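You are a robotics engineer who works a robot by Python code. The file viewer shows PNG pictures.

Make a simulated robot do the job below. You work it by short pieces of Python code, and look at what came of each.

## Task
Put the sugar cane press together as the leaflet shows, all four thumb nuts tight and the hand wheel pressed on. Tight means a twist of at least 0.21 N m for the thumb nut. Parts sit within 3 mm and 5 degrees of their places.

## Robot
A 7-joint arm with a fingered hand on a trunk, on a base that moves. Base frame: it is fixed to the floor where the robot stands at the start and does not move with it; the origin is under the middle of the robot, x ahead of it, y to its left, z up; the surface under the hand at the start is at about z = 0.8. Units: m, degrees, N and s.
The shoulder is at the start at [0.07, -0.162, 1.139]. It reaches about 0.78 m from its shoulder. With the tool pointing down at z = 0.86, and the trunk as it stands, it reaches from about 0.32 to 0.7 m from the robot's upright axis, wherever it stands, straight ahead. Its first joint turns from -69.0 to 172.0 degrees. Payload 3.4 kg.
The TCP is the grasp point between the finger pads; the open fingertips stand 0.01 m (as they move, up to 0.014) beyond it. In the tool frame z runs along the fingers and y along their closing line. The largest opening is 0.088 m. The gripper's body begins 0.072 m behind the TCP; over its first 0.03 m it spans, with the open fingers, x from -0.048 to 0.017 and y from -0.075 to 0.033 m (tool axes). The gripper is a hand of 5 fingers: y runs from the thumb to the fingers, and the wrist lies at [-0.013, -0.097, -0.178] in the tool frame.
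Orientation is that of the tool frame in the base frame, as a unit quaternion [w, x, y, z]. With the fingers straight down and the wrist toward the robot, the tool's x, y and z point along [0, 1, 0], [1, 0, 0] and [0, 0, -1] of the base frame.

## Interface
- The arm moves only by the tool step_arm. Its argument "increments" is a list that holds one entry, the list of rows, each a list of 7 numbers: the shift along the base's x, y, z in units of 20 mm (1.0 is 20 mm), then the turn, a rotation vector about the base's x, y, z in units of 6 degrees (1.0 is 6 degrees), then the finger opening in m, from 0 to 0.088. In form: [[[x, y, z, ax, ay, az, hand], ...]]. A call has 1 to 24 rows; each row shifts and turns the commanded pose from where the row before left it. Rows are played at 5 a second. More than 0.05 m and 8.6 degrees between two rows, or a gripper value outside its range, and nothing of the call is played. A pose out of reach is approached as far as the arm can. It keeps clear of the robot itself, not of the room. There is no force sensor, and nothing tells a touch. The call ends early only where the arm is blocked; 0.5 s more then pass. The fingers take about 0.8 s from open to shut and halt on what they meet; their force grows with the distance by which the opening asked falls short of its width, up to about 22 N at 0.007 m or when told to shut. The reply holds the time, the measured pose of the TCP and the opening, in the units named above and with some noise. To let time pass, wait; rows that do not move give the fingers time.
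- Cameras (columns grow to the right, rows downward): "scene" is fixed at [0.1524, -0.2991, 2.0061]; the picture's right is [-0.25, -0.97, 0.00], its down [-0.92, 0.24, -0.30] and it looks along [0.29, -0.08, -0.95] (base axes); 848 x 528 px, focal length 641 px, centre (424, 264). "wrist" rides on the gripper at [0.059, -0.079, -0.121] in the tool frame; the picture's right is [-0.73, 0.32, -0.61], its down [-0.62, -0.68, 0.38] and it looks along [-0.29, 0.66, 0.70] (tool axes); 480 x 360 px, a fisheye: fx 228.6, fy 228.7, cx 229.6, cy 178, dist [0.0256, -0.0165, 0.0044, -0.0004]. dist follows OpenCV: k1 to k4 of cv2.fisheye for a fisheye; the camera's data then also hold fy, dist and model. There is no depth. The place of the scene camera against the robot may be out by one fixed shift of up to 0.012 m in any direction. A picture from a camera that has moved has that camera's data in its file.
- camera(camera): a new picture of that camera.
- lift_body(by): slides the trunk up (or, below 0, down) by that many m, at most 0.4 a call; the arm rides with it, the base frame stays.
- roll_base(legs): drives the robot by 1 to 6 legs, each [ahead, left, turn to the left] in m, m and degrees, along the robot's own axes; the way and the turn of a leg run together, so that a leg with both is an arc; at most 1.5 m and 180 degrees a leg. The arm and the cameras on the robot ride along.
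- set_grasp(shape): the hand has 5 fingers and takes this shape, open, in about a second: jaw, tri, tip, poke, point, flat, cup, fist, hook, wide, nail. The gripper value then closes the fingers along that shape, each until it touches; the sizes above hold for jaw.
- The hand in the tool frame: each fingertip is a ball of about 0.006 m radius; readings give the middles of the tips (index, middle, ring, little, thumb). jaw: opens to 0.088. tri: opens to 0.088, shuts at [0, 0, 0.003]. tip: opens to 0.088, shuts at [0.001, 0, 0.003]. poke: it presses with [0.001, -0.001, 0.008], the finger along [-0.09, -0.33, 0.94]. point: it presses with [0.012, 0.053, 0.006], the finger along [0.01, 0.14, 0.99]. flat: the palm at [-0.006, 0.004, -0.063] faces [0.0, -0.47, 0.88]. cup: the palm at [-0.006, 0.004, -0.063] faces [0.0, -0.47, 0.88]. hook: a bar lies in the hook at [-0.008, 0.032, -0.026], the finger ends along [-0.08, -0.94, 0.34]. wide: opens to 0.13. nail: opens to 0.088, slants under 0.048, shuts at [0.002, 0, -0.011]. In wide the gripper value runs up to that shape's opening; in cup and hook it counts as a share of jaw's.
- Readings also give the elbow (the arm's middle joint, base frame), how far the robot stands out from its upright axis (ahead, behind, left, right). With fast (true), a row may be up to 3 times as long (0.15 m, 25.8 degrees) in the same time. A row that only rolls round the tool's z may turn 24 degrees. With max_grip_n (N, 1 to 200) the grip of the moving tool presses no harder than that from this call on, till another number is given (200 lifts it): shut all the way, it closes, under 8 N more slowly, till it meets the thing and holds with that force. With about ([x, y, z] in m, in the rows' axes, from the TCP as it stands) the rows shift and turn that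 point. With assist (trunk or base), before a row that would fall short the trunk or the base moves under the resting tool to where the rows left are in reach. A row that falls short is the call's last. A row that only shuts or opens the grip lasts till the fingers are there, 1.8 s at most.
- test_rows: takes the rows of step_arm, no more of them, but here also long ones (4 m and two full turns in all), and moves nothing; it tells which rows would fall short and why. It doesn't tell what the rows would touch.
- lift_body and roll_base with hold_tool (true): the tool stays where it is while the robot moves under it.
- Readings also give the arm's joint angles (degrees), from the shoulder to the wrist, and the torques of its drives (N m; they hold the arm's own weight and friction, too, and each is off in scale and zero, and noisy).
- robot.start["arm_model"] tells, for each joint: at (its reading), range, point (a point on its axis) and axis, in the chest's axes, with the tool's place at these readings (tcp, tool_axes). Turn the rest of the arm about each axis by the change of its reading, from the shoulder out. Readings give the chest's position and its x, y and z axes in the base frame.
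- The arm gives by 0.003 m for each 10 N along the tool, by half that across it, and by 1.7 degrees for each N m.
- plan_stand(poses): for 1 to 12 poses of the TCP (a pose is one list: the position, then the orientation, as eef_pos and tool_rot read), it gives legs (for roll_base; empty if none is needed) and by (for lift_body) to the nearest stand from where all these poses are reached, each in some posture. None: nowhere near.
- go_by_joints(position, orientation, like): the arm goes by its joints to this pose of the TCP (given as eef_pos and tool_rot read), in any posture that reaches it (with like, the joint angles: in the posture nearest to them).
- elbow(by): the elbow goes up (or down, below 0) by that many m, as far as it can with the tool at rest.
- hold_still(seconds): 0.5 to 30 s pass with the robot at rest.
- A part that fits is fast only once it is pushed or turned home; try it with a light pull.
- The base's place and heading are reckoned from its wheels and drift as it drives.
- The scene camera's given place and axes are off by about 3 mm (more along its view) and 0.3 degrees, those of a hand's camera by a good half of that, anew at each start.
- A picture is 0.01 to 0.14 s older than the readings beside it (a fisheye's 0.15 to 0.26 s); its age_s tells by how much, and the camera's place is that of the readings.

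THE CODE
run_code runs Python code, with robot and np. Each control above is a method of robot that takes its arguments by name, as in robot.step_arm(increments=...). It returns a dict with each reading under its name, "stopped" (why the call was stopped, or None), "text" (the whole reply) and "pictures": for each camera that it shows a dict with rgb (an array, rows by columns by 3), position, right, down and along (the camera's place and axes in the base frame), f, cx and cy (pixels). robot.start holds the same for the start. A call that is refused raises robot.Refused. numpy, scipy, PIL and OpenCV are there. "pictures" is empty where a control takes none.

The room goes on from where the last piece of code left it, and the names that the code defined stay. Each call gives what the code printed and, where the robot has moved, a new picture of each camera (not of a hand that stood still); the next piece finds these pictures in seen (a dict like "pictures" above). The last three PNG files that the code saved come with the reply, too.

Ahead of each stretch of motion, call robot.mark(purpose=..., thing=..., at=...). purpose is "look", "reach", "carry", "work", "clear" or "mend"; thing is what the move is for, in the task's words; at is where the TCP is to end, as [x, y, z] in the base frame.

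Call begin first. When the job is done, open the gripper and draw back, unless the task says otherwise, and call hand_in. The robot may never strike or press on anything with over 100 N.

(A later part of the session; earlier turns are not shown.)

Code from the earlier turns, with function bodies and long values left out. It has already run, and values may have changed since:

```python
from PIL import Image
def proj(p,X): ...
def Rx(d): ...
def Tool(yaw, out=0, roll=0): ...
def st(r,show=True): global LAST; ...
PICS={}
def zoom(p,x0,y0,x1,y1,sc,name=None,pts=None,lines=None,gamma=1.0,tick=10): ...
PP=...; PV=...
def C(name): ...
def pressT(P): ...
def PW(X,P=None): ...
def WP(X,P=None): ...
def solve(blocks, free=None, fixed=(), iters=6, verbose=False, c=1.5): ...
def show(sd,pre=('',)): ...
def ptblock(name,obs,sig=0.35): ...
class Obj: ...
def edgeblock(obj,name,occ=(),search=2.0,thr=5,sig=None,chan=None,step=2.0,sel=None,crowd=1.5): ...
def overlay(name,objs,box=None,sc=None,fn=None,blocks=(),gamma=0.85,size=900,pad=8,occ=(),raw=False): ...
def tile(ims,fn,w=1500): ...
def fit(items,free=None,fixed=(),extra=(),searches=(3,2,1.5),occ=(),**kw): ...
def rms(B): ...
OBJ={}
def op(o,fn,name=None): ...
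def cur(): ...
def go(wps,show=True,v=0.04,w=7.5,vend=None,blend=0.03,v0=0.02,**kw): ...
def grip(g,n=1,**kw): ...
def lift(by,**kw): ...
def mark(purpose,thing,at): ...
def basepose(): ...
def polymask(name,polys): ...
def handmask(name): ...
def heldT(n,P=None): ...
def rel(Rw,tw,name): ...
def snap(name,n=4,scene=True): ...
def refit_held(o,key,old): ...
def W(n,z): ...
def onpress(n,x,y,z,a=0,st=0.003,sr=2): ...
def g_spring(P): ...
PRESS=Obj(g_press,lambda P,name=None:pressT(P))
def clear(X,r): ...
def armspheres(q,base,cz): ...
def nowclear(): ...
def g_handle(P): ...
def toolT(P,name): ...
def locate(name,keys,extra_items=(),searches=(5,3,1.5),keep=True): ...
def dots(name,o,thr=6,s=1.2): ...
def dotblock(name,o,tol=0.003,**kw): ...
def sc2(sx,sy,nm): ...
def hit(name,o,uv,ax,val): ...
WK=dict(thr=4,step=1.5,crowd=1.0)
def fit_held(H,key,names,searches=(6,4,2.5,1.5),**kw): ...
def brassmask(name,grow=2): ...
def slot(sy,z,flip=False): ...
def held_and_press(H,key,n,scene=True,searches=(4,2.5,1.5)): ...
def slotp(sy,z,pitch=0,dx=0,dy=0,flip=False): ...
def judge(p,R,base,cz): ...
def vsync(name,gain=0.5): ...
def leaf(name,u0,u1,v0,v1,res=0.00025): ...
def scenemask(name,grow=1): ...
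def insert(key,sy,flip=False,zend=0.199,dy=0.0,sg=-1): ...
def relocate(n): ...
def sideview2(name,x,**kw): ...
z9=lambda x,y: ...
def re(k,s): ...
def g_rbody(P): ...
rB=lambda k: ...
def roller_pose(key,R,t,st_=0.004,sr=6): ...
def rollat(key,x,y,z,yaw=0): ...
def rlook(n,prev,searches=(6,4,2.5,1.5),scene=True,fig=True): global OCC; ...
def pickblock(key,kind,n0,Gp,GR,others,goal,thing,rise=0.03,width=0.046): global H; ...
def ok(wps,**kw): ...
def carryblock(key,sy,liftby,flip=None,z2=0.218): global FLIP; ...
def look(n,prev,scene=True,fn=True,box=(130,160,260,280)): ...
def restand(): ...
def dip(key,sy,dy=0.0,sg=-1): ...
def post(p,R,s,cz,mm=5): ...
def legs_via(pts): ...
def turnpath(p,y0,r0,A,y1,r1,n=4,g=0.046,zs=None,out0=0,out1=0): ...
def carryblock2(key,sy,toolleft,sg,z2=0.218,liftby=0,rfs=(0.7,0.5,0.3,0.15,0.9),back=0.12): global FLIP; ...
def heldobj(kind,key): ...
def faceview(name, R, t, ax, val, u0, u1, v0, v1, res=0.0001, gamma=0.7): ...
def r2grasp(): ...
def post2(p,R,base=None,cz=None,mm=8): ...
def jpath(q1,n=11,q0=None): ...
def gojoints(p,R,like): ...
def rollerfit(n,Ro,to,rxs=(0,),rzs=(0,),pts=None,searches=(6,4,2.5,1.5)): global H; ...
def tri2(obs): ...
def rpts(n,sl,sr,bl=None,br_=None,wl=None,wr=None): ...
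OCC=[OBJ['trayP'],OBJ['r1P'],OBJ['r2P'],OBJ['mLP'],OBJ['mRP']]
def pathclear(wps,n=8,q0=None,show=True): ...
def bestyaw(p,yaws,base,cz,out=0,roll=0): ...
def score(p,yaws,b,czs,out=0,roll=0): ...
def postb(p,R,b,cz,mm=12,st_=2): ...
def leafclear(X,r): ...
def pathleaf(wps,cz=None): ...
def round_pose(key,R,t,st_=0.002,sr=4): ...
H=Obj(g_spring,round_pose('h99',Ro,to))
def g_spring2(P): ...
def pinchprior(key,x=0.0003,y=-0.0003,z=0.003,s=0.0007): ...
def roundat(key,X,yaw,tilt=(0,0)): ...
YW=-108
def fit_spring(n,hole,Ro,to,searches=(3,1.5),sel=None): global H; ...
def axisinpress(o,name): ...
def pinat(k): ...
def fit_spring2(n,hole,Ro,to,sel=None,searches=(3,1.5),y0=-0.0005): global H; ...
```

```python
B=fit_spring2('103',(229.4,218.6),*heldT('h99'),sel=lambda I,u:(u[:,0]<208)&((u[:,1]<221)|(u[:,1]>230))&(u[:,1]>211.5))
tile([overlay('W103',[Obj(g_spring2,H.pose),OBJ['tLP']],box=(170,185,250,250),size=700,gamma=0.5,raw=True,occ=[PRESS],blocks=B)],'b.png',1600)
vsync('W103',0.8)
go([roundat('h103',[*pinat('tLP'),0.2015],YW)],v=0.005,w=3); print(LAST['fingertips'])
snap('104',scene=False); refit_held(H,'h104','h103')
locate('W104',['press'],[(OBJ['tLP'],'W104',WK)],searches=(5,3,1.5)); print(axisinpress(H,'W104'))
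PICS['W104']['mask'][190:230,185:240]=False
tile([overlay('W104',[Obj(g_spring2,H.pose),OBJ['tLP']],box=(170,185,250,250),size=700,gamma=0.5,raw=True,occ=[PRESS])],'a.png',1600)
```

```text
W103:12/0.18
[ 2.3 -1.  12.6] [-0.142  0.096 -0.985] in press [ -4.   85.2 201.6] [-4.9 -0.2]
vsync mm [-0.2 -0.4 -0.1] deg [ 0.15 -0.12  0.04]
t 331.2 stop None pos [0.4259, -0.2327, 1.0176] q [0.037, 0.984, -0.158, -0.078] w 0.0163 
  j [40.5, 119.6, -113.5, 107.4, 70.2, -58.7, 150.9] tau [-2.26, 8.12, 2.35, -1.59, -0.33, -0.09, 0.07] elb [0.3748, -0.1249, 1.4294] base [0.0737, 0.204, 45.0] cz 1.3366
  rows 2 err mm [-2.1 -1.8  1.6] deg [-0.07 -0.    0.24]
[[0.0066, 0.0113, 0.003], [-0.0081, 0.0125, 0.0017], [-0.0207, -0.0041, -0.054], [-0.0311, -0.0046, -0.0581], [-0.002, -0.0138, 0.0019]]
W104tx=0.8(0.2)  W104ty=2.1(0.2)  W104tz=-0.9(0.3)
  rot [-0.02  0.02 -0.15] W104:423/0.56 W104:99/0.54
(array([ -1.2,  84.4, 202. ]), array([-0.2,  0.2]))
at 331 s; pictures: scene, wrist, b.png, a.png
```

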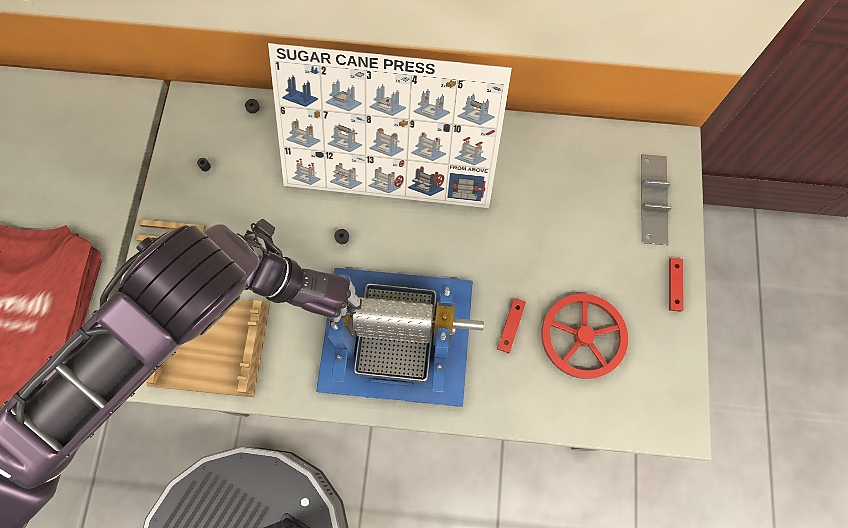

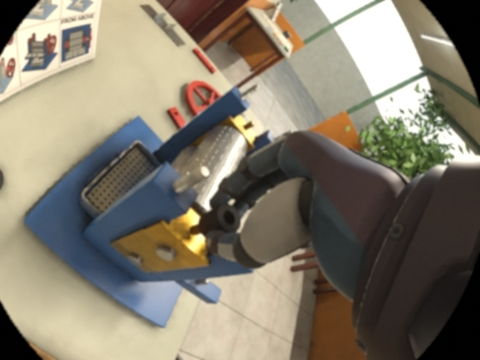

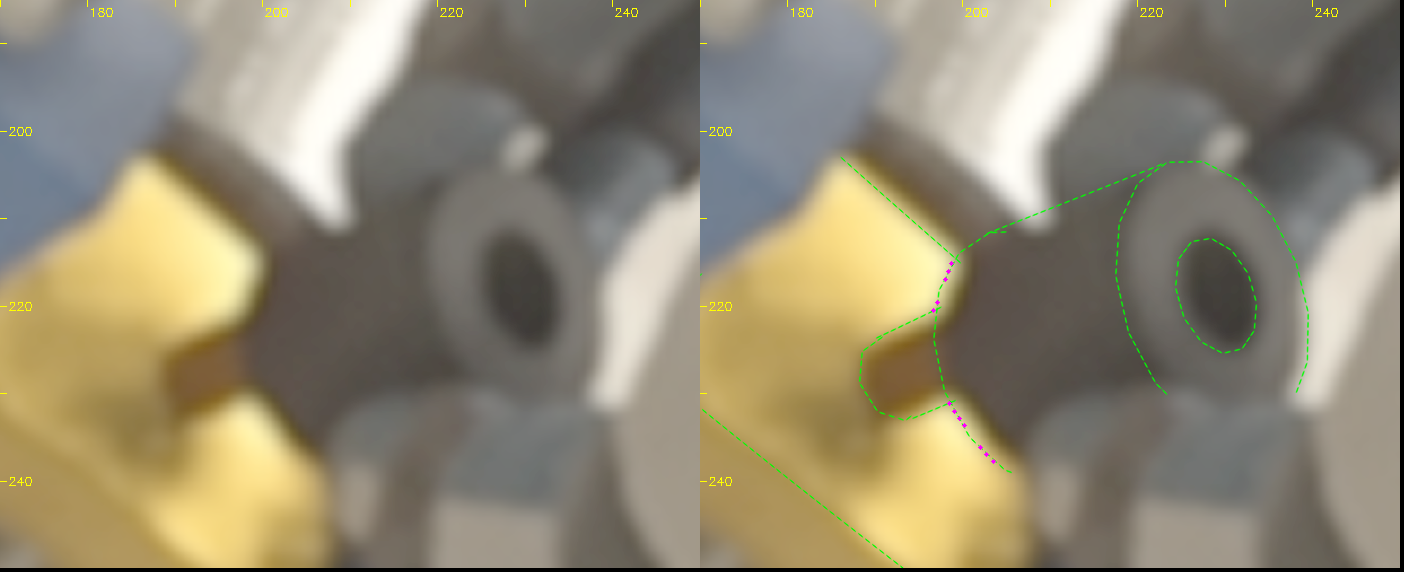

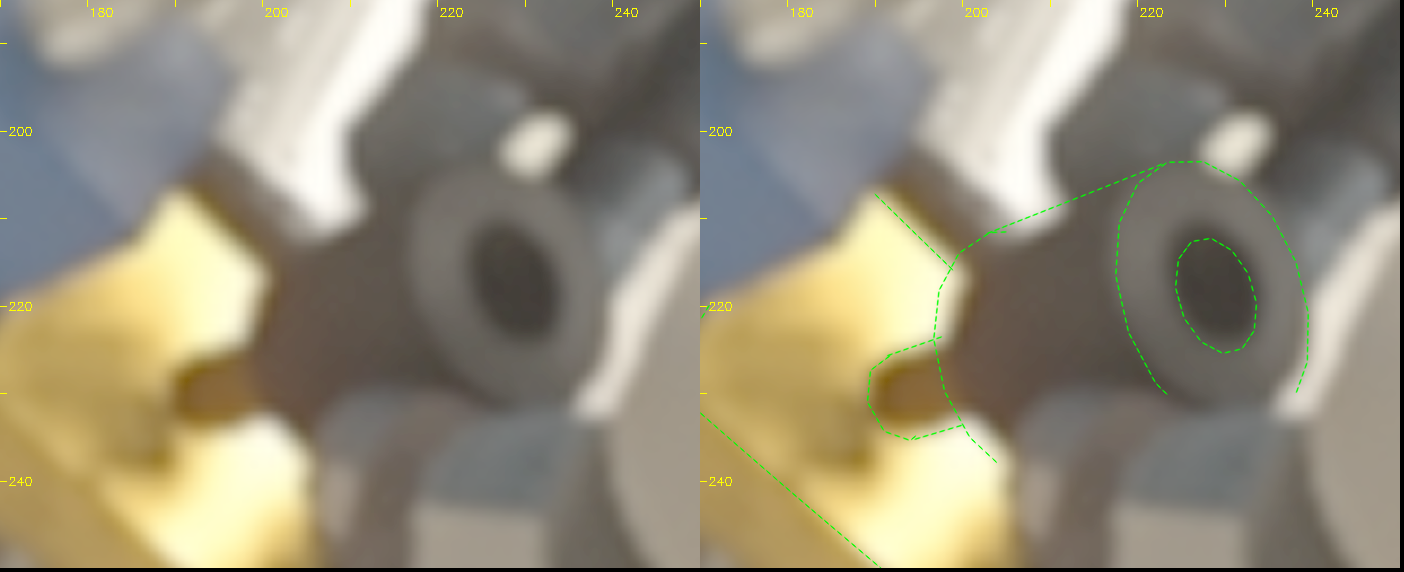

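```python
B=fit_spring2('104',(228.6,217.0),*heldT('h103'),sel=lambda I,u:(u[:,0]<208)&((u[:,1]<223)|(u[:,1]>232))&(u[:,1]>211.5))
vsync('W104',0.8)
Ro,to=heldT('h104'); p,R=cur()
def keepR(X): return PW(X)-R@to,R
go([keepR([*pinat('tLP'),0.200]),keepR([*pinat('tLP'),0.192])],v=0.003,vend=0.003,blend=0); print(LAST['fingertips'])
snap('105',scene=False); refit_held(H,'h105','h104')
locate('W105',['press'],[(OBJ['tLP'],'W105',WK)],searches=(5,3,1.5)); print(axisinpress(H,'W105'))
PICS['W105']['mask'][190:230,185:240]=False
tile([overlay('W105',[Obj(g_spring2,H.pose),OBJ['tLP']],box=(170,185,250,250),size=700,gamma=0.5,raw=True,occ=[PRESS])],'a.png',1600)
```

```text
W104:13/0.29
[ 1.4 -1.  12.4] [-0.06   0.124 -0.99 ] in press [ -2.1  84.3 202.3] [ 4.5 -1.2]
vsync mm [-1.3 -0.5  0.5] deg [-0.23 -0.16  0.21]
t 332.5 stop None pos [0.4287, -0.2345, 1.0095] q [0.039, 0.984, -0.159, -0.077] w 0.0158 
  j [40.8, 117.8, -114.8, 105.8, 70.2, -57.8, 151.5] tau [-1.56, 8.28, 2.12, -1.52, -0.49, 0.3, 0.04] elb [0.3768, -0.1223, 1.4219] base [0.0738, 0.204, 45.0] cz 1.336
  rows 4 err mm [-0.1 -3.4  3.3] deg [-0.13  0.04 -0.02]
[[0.0064, 0.0104, 0.0028], [-0.0086, 0.0134, 0.0019], [-0.0208, -0.0035, -0.055], [-0.0307, -0.0049, -0.0589], [-0.0009, -0.0135, 0.0017]]
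W105tx=-1.0(0.2)  W105ty=2.0(0.2)  W105tz=-0.9(0.3)
  rot [ 0.    0.08 -0.06] W105:435/0.49 W105:76/1.01
(array([ -0.9,  84.4, 194. ]), array([ 4.6, -1.1]))
at 332 s; pictures: scene, wrist, a.png
```

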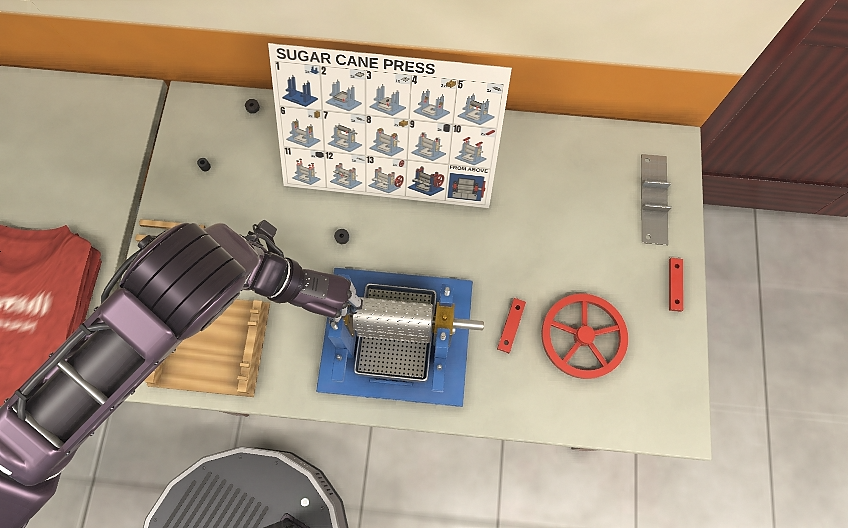

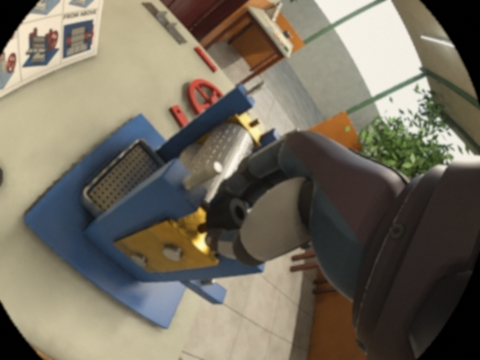

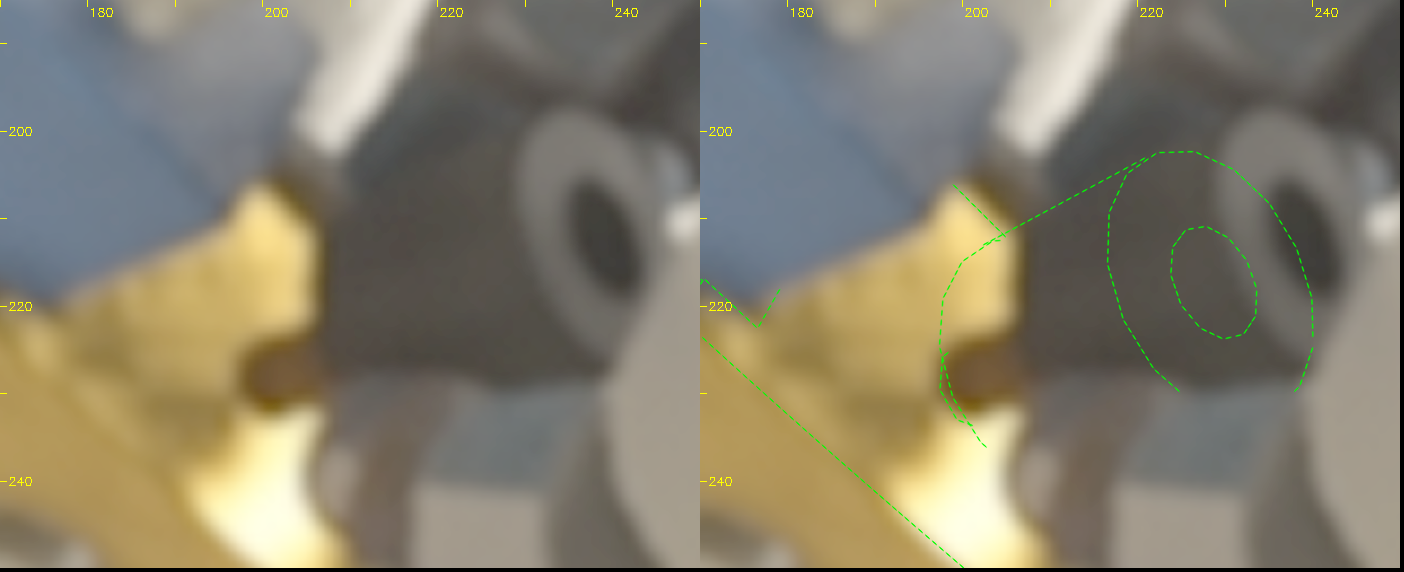

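```python
im=zoom(PICS['W105'],185,188,255,242,14,gamma=0.4)
a=im.astype(float); lo,hi=60,200; Image.fromarray(np.clip((a-lo)/(hi-lo)*255,0,255).astype(np.uint8)).save('a.png')
# the pin itself, from earlier clear pictures
Rp,tp=pressT(PV)
def facing(name,c,w=0.012,z0=0.18,z1=0.21,res=0.00006,gamma=0.6):
    X=PW(c); d=C(name)['position']-X; d[2]=0; d/=np.linalg.norm(d); R=np.c_[np.cross([0,0,1],d),-d,[0,0,1]]; X[2]=PV['tab']
    return faceview(name,R,X,1,0,-w,w,z0,z1,res,gamma)
tile([facing('W86',[-0.0003,0.0853,0]),facing('W95',[0.0002,-0.0853,0]),facing('W94',[0.0,0.085,0]),facing('W101',[0.0,-0.085,0])],'b.png',1700)
```

```text
at 332 s; pictures: a.png, b.png
```

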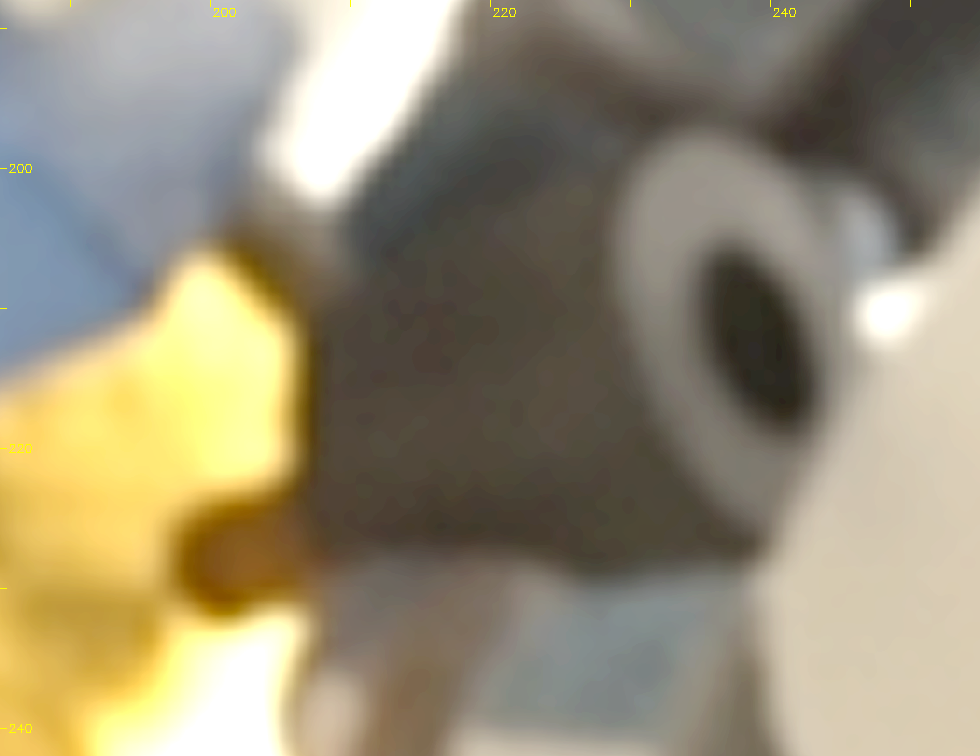

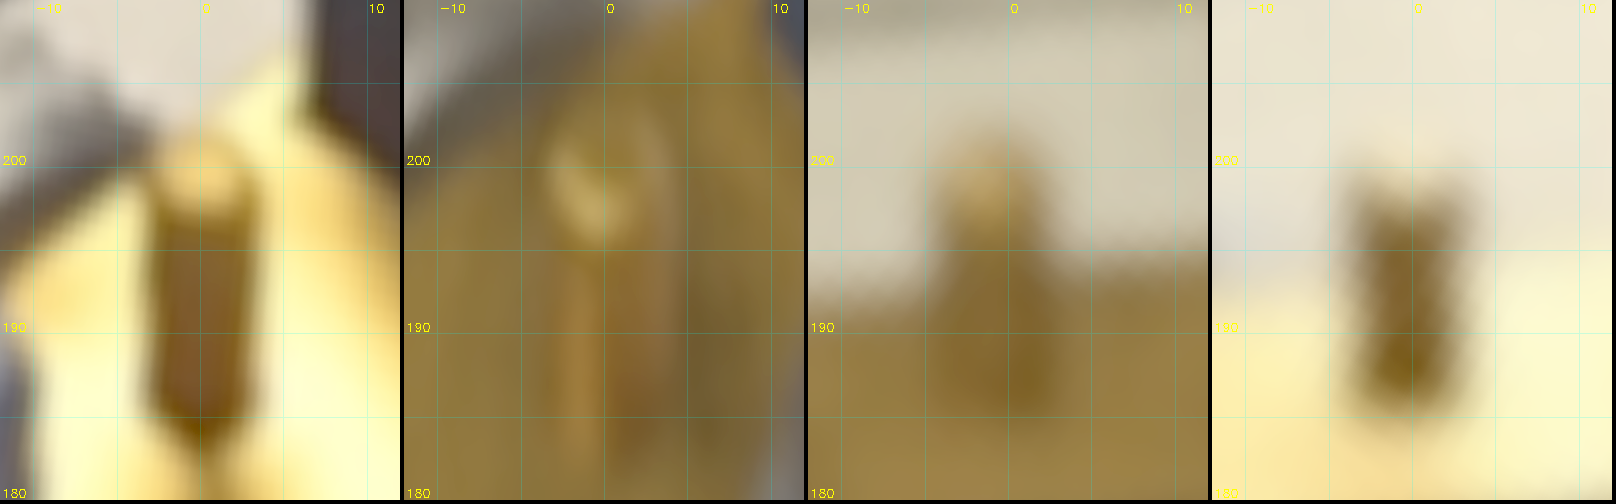

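```python
Ro,to=heldT('h104')
H=Obj(g_spring2,round_pose('h105',Ro,to+[0,0,-0.007],0.005,12))
pb=[ptblock('W105',[(op(H,lambda P:[0,0,P['sp_h']],'W105'),(239.2,212.3))],0.4)]
def prz(P): return np.array([(WP(H.pose(P,'W105')[1],P)[2]-0.2)/0.001])
solve(pb+[prz],free=['h105'])
polymask('W105',[[(195,222),(240,226),(244,218),(250,200),(300,200),(300,300),(195,300)],[(200,150),(200,211),(229,200),(236,195),(250,200),(250,150)]])
for s in(3,2,1.5):
    B=[edgeblock(H,'W105',search=s,thr=3,step=0.8,crowd=0)]
    sd=solve(B+pb+[prz],free=['h105'],iters=3)
show(sd); rms(B); R_,t_=heldT('h105'); print((t_*1e3).round(1),R_[:,2].round(3),'in press',*axisinpress(H,'W105'))
print('tool',WP(toolT(PV,'W105')[1]))
PICS['W105']['mask'][:]=False
tile([overlay('W105',[H,OBJ['tLP']],box=(185,188,255,242),size=900,gamma=0.45,occ=[PRESS],blocks=B)],'a.png',1600)
```

```text
h105_rx=11.17(1.18)  h105_ry=-0.83(1.80)  h105_tx=2.1(1.0)  h105_ty=0.7(0.9)  h105_tz=0.9(0.9)
W105:60/0.73
[3.  0.6 4.6] [-0.232  0.207 -0.95 ] in press [  1.8  83.7 201.6] [-5.2 -6.4]
tool [-0.0006  0.0847  0.2064]
at 332 s; pictures: a.png
```

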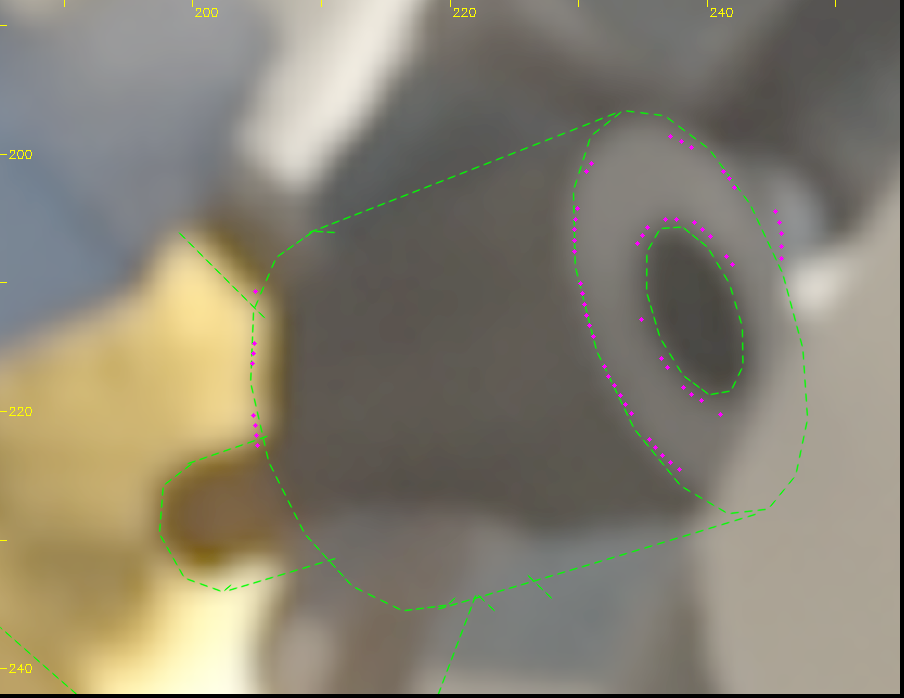

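```python
def slide_to_z(key,name,z):
    R,t=H.pose(PV,name); c=C(name)['position']; d=(t-c); s=(PV['tab']+z-t[2])/d[2]; t2=t+d*s
    H.pose=round_pose(key,*rel(R,t2,name),0.002,3)
slide_to_z('h105','W105',0.2006); print(axisinpress(H,'W105'))
vsync('W105',1.0)
p,R=cur(); Ro,to=heldT('h105'); X0=WP(H.pose(PV,'W105')[1])
go([(p+[0,0,0.0012],R),roundat('h105',[*pinat('tLP'),0.202],YW,tilt=(-3,-3.5))],v=0.002,w=2,vend=0.002,blend=0); print(LAST['fingertips'])
snap('106',scene=False); H.pose=round_pose('h106',*heldT('h105'),0.002,4)
locate('W106',['press'],[(OBJ['tLP'],'W106',WK)],searches=(5,3,1.5)); print(axisinpress(H,'W106'))
PICS['W106']['mask'][:]=False
tile([overlay('W106',[H,OBJ['tLP']],box=(185,188,255,242),size=750,gamma=0.45,occ=[PRESS],raw=True)],'a.png',1600)
```

```text
(array([  1.2,  82.9, 200.6]), array([-5.2, -6.4]))
vsync mm [-0.9 -0.6  2. ] deg [-0.14  0.1   0.09]
t 333.8 stop None pos [0.4295, -0.2309, 1.0071] q [0.059, 0.98, -0.16, -0.104] w 0.0145 
  j [39.8, 115.5, -113.0, 104.9, 72.0, -62.0, 150.8] tau [-2.25, 10.19, 1.6, -1.09, -0.32, -0.38, 0.04] elb [0.3835, -0.1213, 1.4146] base [0.0738, 0.204, 45.0] cz 1.3369
  rows 3 err mm [ 1.8 -2.2 -2.4] deg [ 0.15  0.26 -0.23]
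[[0.007, 0.0105, 0.003], [-0.0074, 0.0108, 0.0029], [-0.0208, -0.0035, -0.055], [-0.0307, -0.0049, -0.0589], [0.0009, -0.014, 0.0015]]
W106tx=0.5(0.2)  W106ty=1.8(0.2)  W106tz=-0.8(0.3)
  rot [ 0.01  0.02 -0.13] W106:432/0.63 W106:68/0.92
(array([  1.8,  85.2, 198.7]), array([-2.8, -3.6]))
at 334 s; pictures: scene, wrist, a.png
```

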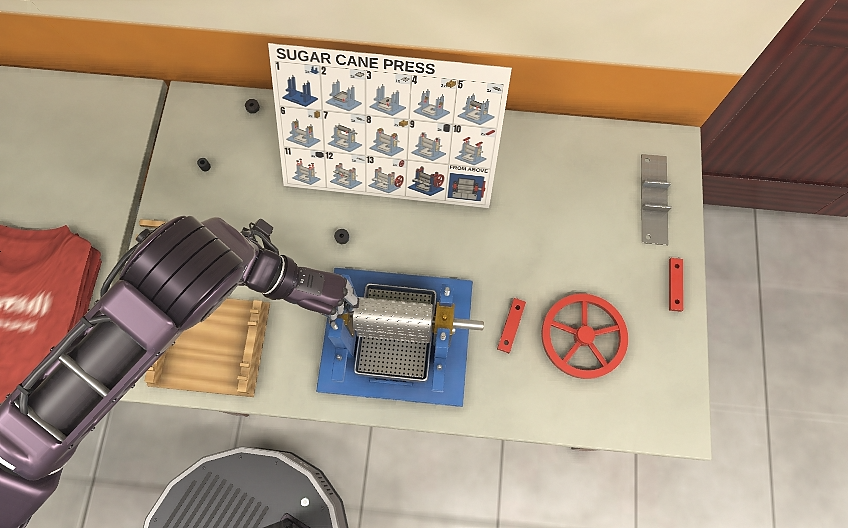

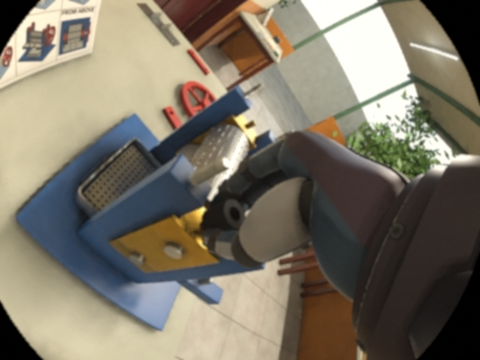

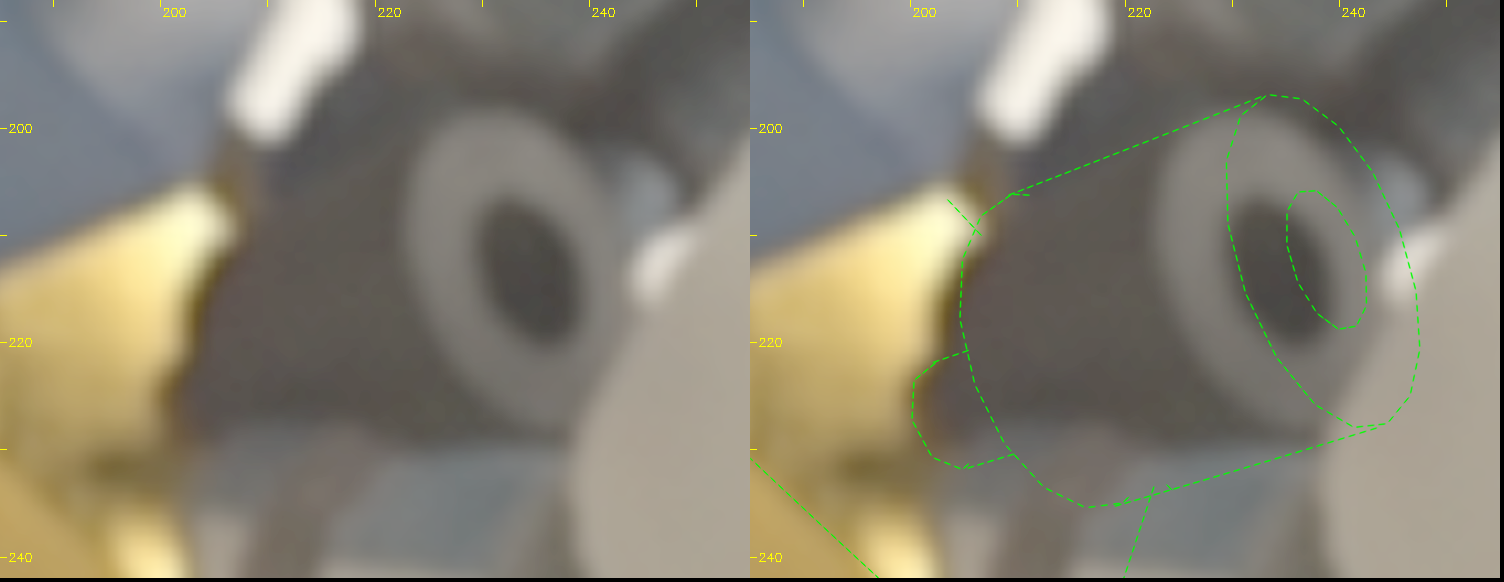

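```python
def g_spring2(P):
    g=g_spring(P); g.circ((0,0,P['sp_h']),2,0.005,12); return g
def fit_spring3(n,hole,Ro,to,masks,y0=-0.0005):
    global H
    H=Obj(g_spring2,round_pose('h'+n,Ro,to,0.005,10))
    def pr(P):
        R,t=heldT('h'+n,P); d=R[:,2]; c=t+d*(0.003-t[2])/d[2]; return np.array([(c[1]-y0)/0.0008])
    pb=[ptblock('W'+n,[(op(H,lambda P:[0,0,P['sp_h']],'W'+n),hole)],0.4),pr]
    solve(pb,free=['h'+n]); polymask('W'+n,masks)
    for s in(3,2,1.5):
        B=[edgeblock(H,'W'+n,search=s,thr=3,step=0.8,crowd=0)]; sd=solve(B+pb,free=['h'+n],iters=3)
    show(sd); rms(B); R_,t_=heldT('h'+n); print((t_*1e3).round(1),R_[:,2].round(3),'in press',*axisinpress(H,'W'+n)); PICS['W'+n]['mask'][:]=False; return B
Ro,to=heldT('h105')
B=fit_spring3('106',(234.3,213.3),Ro@Rx(-4),to+[0,0,0.003],[[(195,221),(236,228),(243,218),(243,200),(300,200),(300,300),(195,300)],[(200,150),(200,210),(224,200),(232,196),(243,200),(250,150)]])
print('tool',WP(toolT(PV,'W106')[1]))
tile([overlay('W106',[H,OBJ['tLP']],box=(185,188,255,242),size=900,gamma=0.45,occ=[PRESS],blocks=B)],'a.png',1600)
```

```text
h106_rx=-2.68(0.88)  h106_ry=2.65(0.93)  h106_tx=-2.3(0.4)  h106_ty=2.0(0.7)  h106_tz=2.0(0.6)
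W106:65/0.41
[ 2.7 -1.3  6.2] [-0.111  0.19  -0.976] in press [  1.8  87.7 197.9] [ 4.3 -2.3]
tool [0.0003 0.0874 0.2045]
at 334 s; pictures: a.png
```

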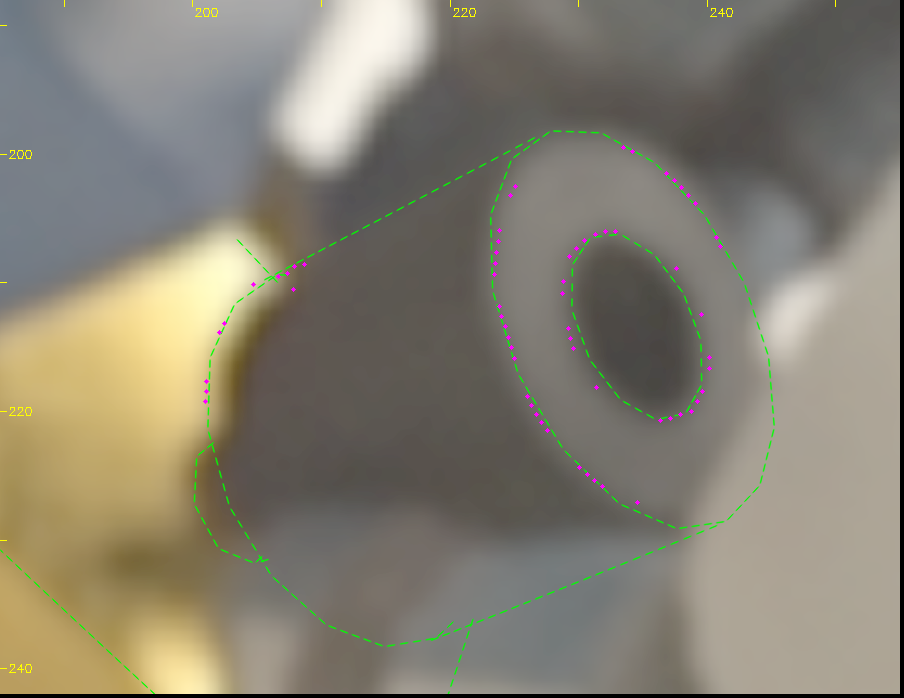

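```python
vsync('W106',0.8)
p,R=cur(); d=pressT(PV)[0]@np.array([-0.0005,-0.001,-0.0045])
go([(p+d,R)],v=0.003); print(LAST['fingertips'])
mark('clear','rubber spring (left)',p+[0,0,0.08])
grip(0.033)
snap('107'); locate('W107',['press'],[(OBJ['tLP'],'W107',WK)],searches=(5,3,1.5))
OBJ['sLP']=Obj(g_spring2,onpress('sLP',-0.0003,0.0853,0.186,st=0.0007,sr=1)); PP['sLP_rz']=(0,0); PP['sLP_tz']=(0.186,0.005)
tile([overlay('W107',[OBJ['sLP'],OBJ['tLP']],box=(170,185,255,255),size=750,gamma=0.45,occ=[PRESS],raw=True)],'a.png',1600)
```

```text
vsync mm [ 1.9 -0.8 -3.3] deg [ 0.18  0.18 -0.24]
t 334.7 stop None pos [0.4288, -0.2308, 1.0033] q [0.059, 0.98, -0.159, -0.102] w 0.0142 
  j [39.9, 114.9, -113.6, 104.6, 71.7, -61.4, 151.5] tau [-2.09, 9.59, 1.84, -1.01, -0.23, -0.57, 0.01] elb [0.3881, -0.1226, 1.4099] base [0.0738, 0.204, 45.0] cz 1.337
  rows 2 err mm [ 0.4 -0.6  0.9] deg [-0.02 -0.1   0.09]
[[0.007, 0.0105, 0.003], [-0.0082, 0.0122, 0.0021], [-0.0208, -0.0035, -0.055], [-0.0307, -0.0049, -0.0589], [0.0003, -0.0149, 0.0012]]
t 336.2 stop None pos [0.4287, -0.2309, 1.0034] q [0.059, 0.98, -0.159, -0.102] w 0.0329 
  j [39.9, 115.0, -113.6, 104.6, 71.7, -61.4, 151.5] tau [-1.92, 9.44, 1.61, -1.41, -0.24, -0.58, 0.03] elb [0.3881, -0.1226, 1.4099] base [0.0738, 0.204, 45.0] cz 1.337
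  rows 1 err mm [ 0.3 -0.7  1. ] deg [-0.02 -0.1   0.09]
W107tx=0.2(0.2)  W107ty=1.5(0.2)  W107tz=-0.1(0.3)
  rot [ 0.03  0.07 -0.03] W107:449/0.47 W107:53/1.25
at 336 s; pictures: scene, wrist, a.png
```

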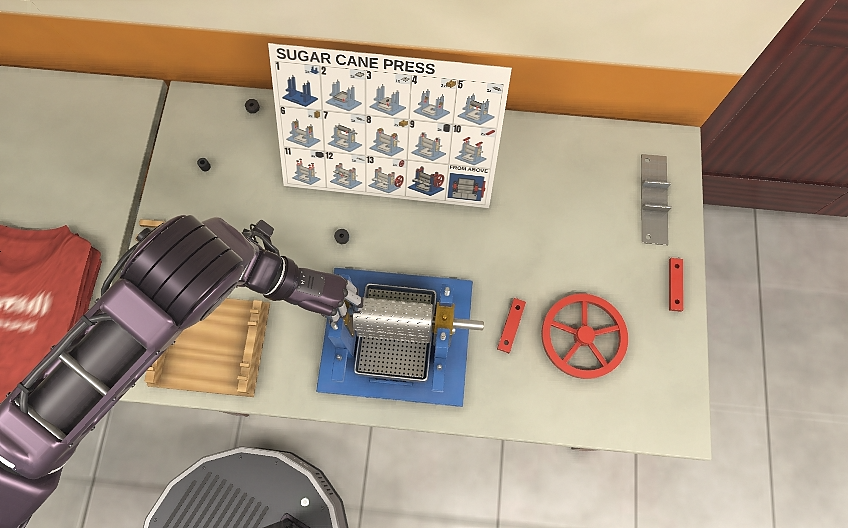

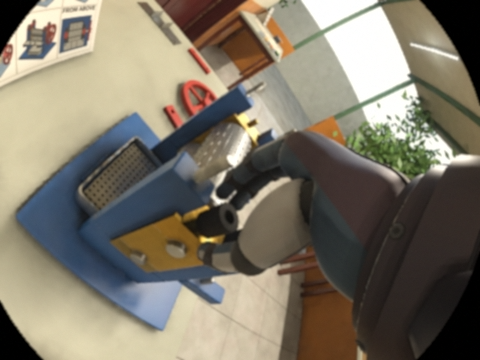

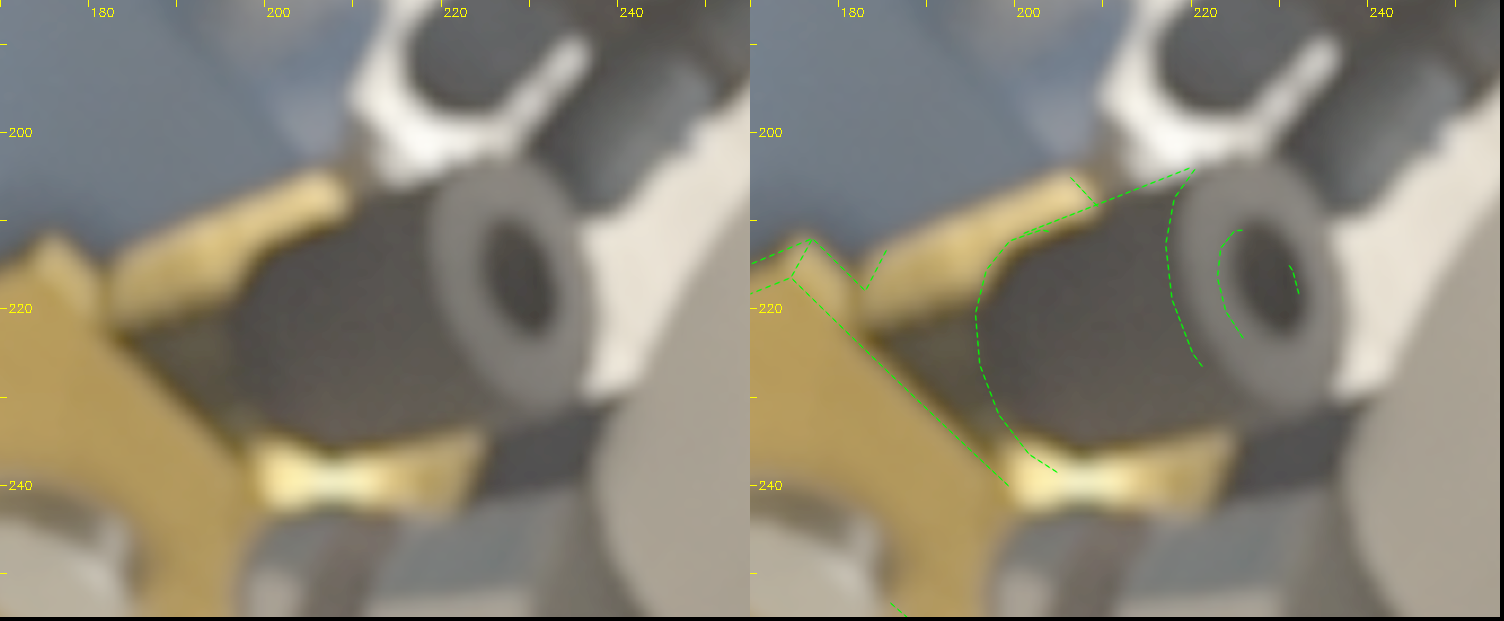

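```python
OCC.append(OBJ['sLP'])
Gp=W('sA',0); Gp[2]=PV['tab']+0.016; GR=Tool(-25,0,-6); dz=-0.19
A=Gp+[0,0,0.05-dz]; p,R=cur()
for y1,y2 in((-75,-40),(-60,-35),(-90,-50)):
    wps=[(p+[0,0,0.045],R,0.036),(PW([0.01,0.12,0.275]),Tool(-100,0,-8),0.038),(PW([0.08,0.22,0.275]),Tool(y1,0,-6),0.038),(PW([0.2,0.34,0.27]),Tool(y2,0,-6),0.038),(A,GR,0.038)]
    g,t=ok(wps+[(A+[0,0,-0.05],GR)]); print(g,t)
    if g: break
if g:
    mark('reach','rubber spring (right)',Gp)
    go(wps,v0=0.01,blend=0.015); print(nowclear())
    X,r,pts=armspheres(np.radians(LAST['joint angles']),basepose(),LAST['chest position'][2]+dz); print('after lowering: press',clear(X,r),'leaflet',leafclear(X,r),'lowest',(X[:,2]-r).min())
    assert clear(X,r)>0.04 and leafclear(X,r)>0.02
    lift(dz)
    snap('108')
    B=locate('W108',['sA','nB','nA','press'],searches=(8,5,2.5,1.5))
    tile([overlay('W108',[OBJ['sA'],OBJ['nB']],box=(0,0,480,360),size=1000,blocks=B),overlay('W108',[OBJ['sA']],size=280,pad=10,raw=True,gamma=0.5)],'a.png',1600)
```

```text
True every row is in reach
t 340.6 stop None pos [0.843, -0.0178, 1.059] q [0.027, 0.845, 0.532, -0.043] w 0.0362 
  j [47.0, 77.1, -53.9, 51.1, 53.7, -58.0, 52.6] tau [6.2, 10.03, 4.4, 0.04, -0.37, 0.2, -0.01] elb [0.5023, -0.0146, 1.2883] base [0.0738, 0.204, 45.0] cz 1.3383
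  rows 16 err mm [-0.6  0.1  1.3] deg [ 0.16 -0.07 -0.13]
283
after lowering: press 0.1517584121690281 leaflet 0.17189997274947383 lowest 0.9534317073176232
t 343.5 stop None pos [0.8442, -0.018, 0.8695] q [0.027, 0.845, 0.532, -0.043] w 0.0362 
  j [48.2, 77.1, -55.7, 50.8, 54.3, -57.7, 52.7] tau [7.07, 9.57, 4.46, -0.16, -0.37, 0.24, 0.0] elb [0.5016, -0.0154, 1.0958] base [0.0738, 0.204, 45.0] cz 1.15
  cmd-meas mm [ 0.6 -0.1  1.8]
W108tx=-0.6(0.4)  W108ty=0.5(0.6)  W108tz=-0.9(0.9)
  rot [ 0.01  0.01 -0.  ] W108:65/0.25
at 344 s; pictures: scene, wrist, a.png
```

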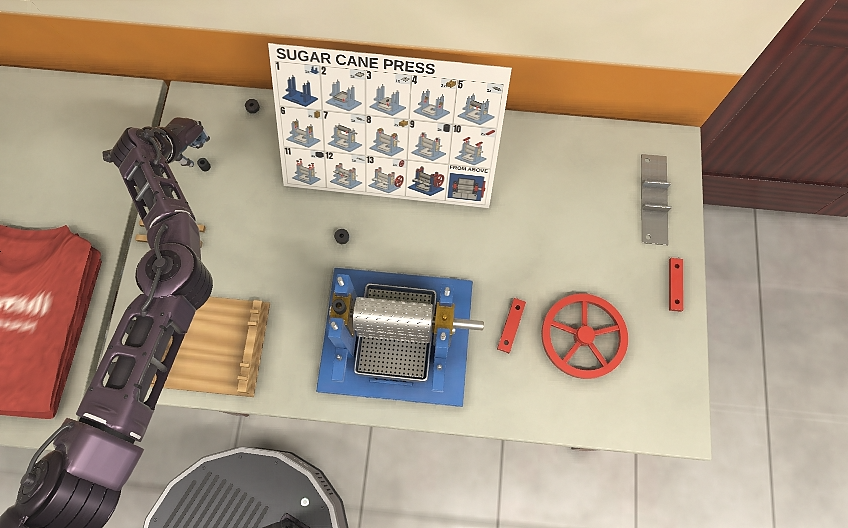

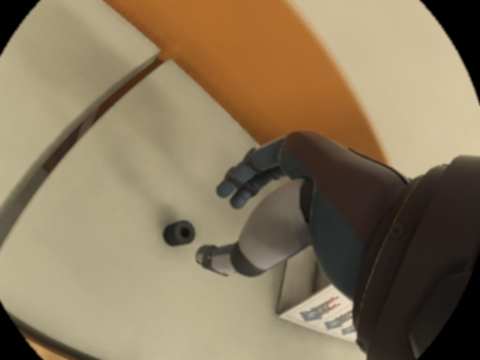

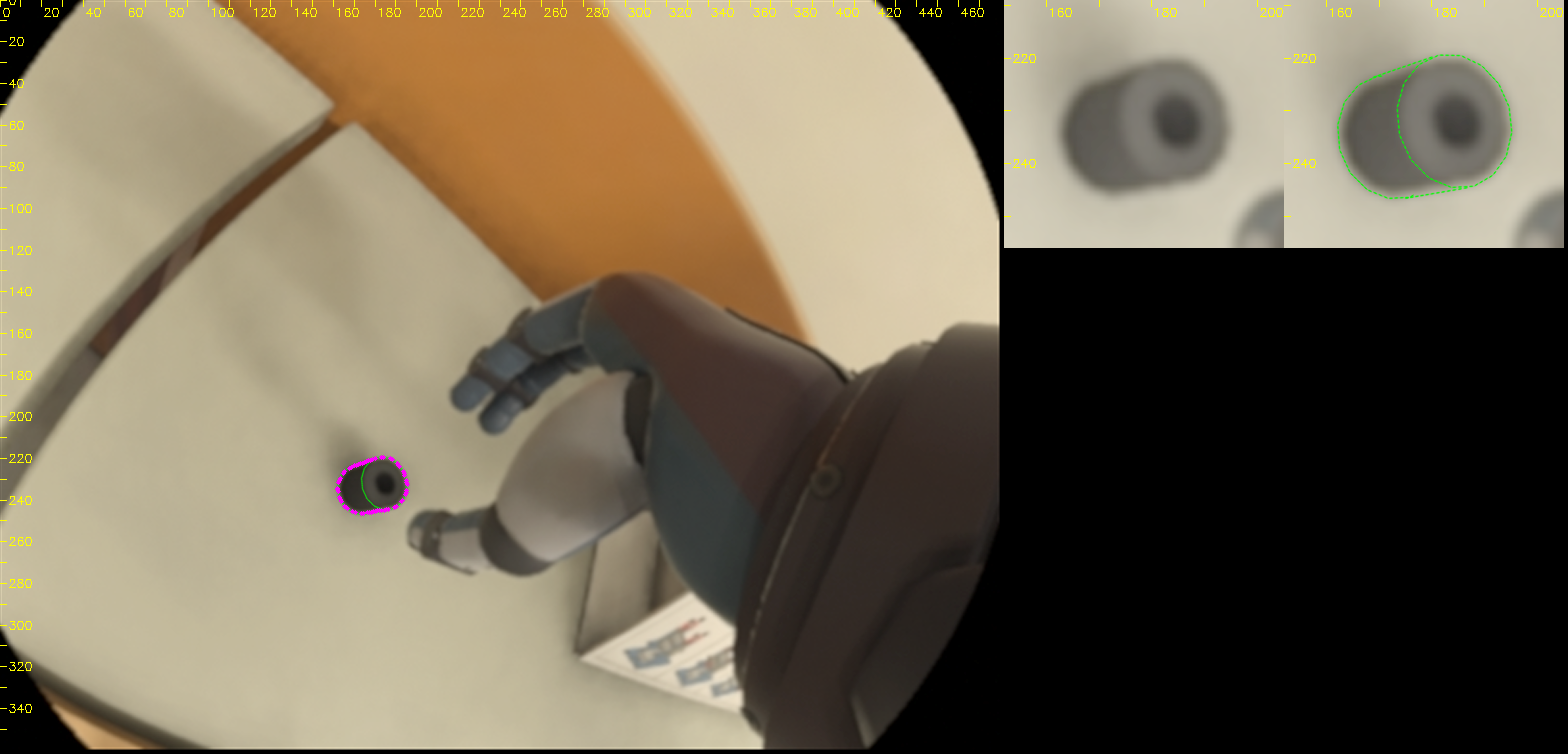

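```python
vsync('W108',0.5); Gp[2]=PV['tab']+0.0165
go([(Gp+[0,0,0.028],GR,0.036),(Gp,GR,0.033)],v=0.02,vend=0.008,blend=0.01)
snap('109',scene=False)
B=locate('W109',['sA','nB'],searches=(5,3,1.5))
R,t=toolT(PV,'W109'); print('tool-goal',((t-Gp)*1e3).round(1)); print(rel(*OBJ['sA'].pose(PV),'W109')[1])
assert np.abs(t-Gp).max()<0.004
vsync('W109',0.5)
grip(0.0,max_grip_n=8); print(LAST['fingertips'])
snap('110',scene=False)
tile([overlay('W109',[OBJ['sA']],box=(170,185,255,255),size=600,gamma=0.45),zoom(PICS['W110'],170,185,255,255,9,gamma=0.45)],'a.png',1600)
```

```text
vsync mm [-0.1 -0.   0.9] deg [ 0.13 -0.07 -0.07]
t 344.7 stop None pos [0.8432, -0.0184, 0.8201] q [0.027, 0.845, 0.532, -0.043] w 0.0333 
  j [44.1, 72.1, -56.2, 43.5, 54.3, -50.8, 53.0] tau [6.97, 10.33, 3.91, -0.06, -0.38, 0.24, 0.1] elb [0.5055, 0.0025, 1.0744] base [0.0738, 0.204, 45.0] cz 1.15
  rows 4 err mm [-0.4 -0.5  1.9] deg [ 0.16 -0.07 -0.13]
W109tx=0.7(0.4)  W109ty=-0.6(0.6)  W109tz=-0.6(0.8)
  rot [-0. -0.  0.] W109:47/0.27
tool-goal [ 0.2 -0.8  1.6]
[ 0.0025 -0.0005  0.0179]
vsync mm [ 0.2 -0.8  1.6] deg [ 0.06 -0.08  0.  ]
t 346.0 stop None pos [0.8433, -0.0183, 0.8203] q [0.027, 0.845, 0.532, -0.043] w 0.0119 
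  j [44.1, 72.1, -56.2, 43.5, 54.3, -50.8, 53.1] tau [6.47, 9.84, 3.69, -0.14, -0.4, 0.24, 0.03] elb [0.5055, 0.0025, 1.0744] base [0.0738, 0.204, 45.0] cz 1.15
  rows 1 err mm [-0.4 -0.   1.3] deg [ 0.13 -0.03 -0.13]
[[0.0073, 0.0092, 0.0036], [-0.007, 0.0115, 0.003], [-0.0207, -0.0062, -0.0476], [-0.0298, -0.0066, -0.0528], [0.0004, -0.0164, 0.0018]]
at 346 s; pictures: scene, wrist, a.png
```

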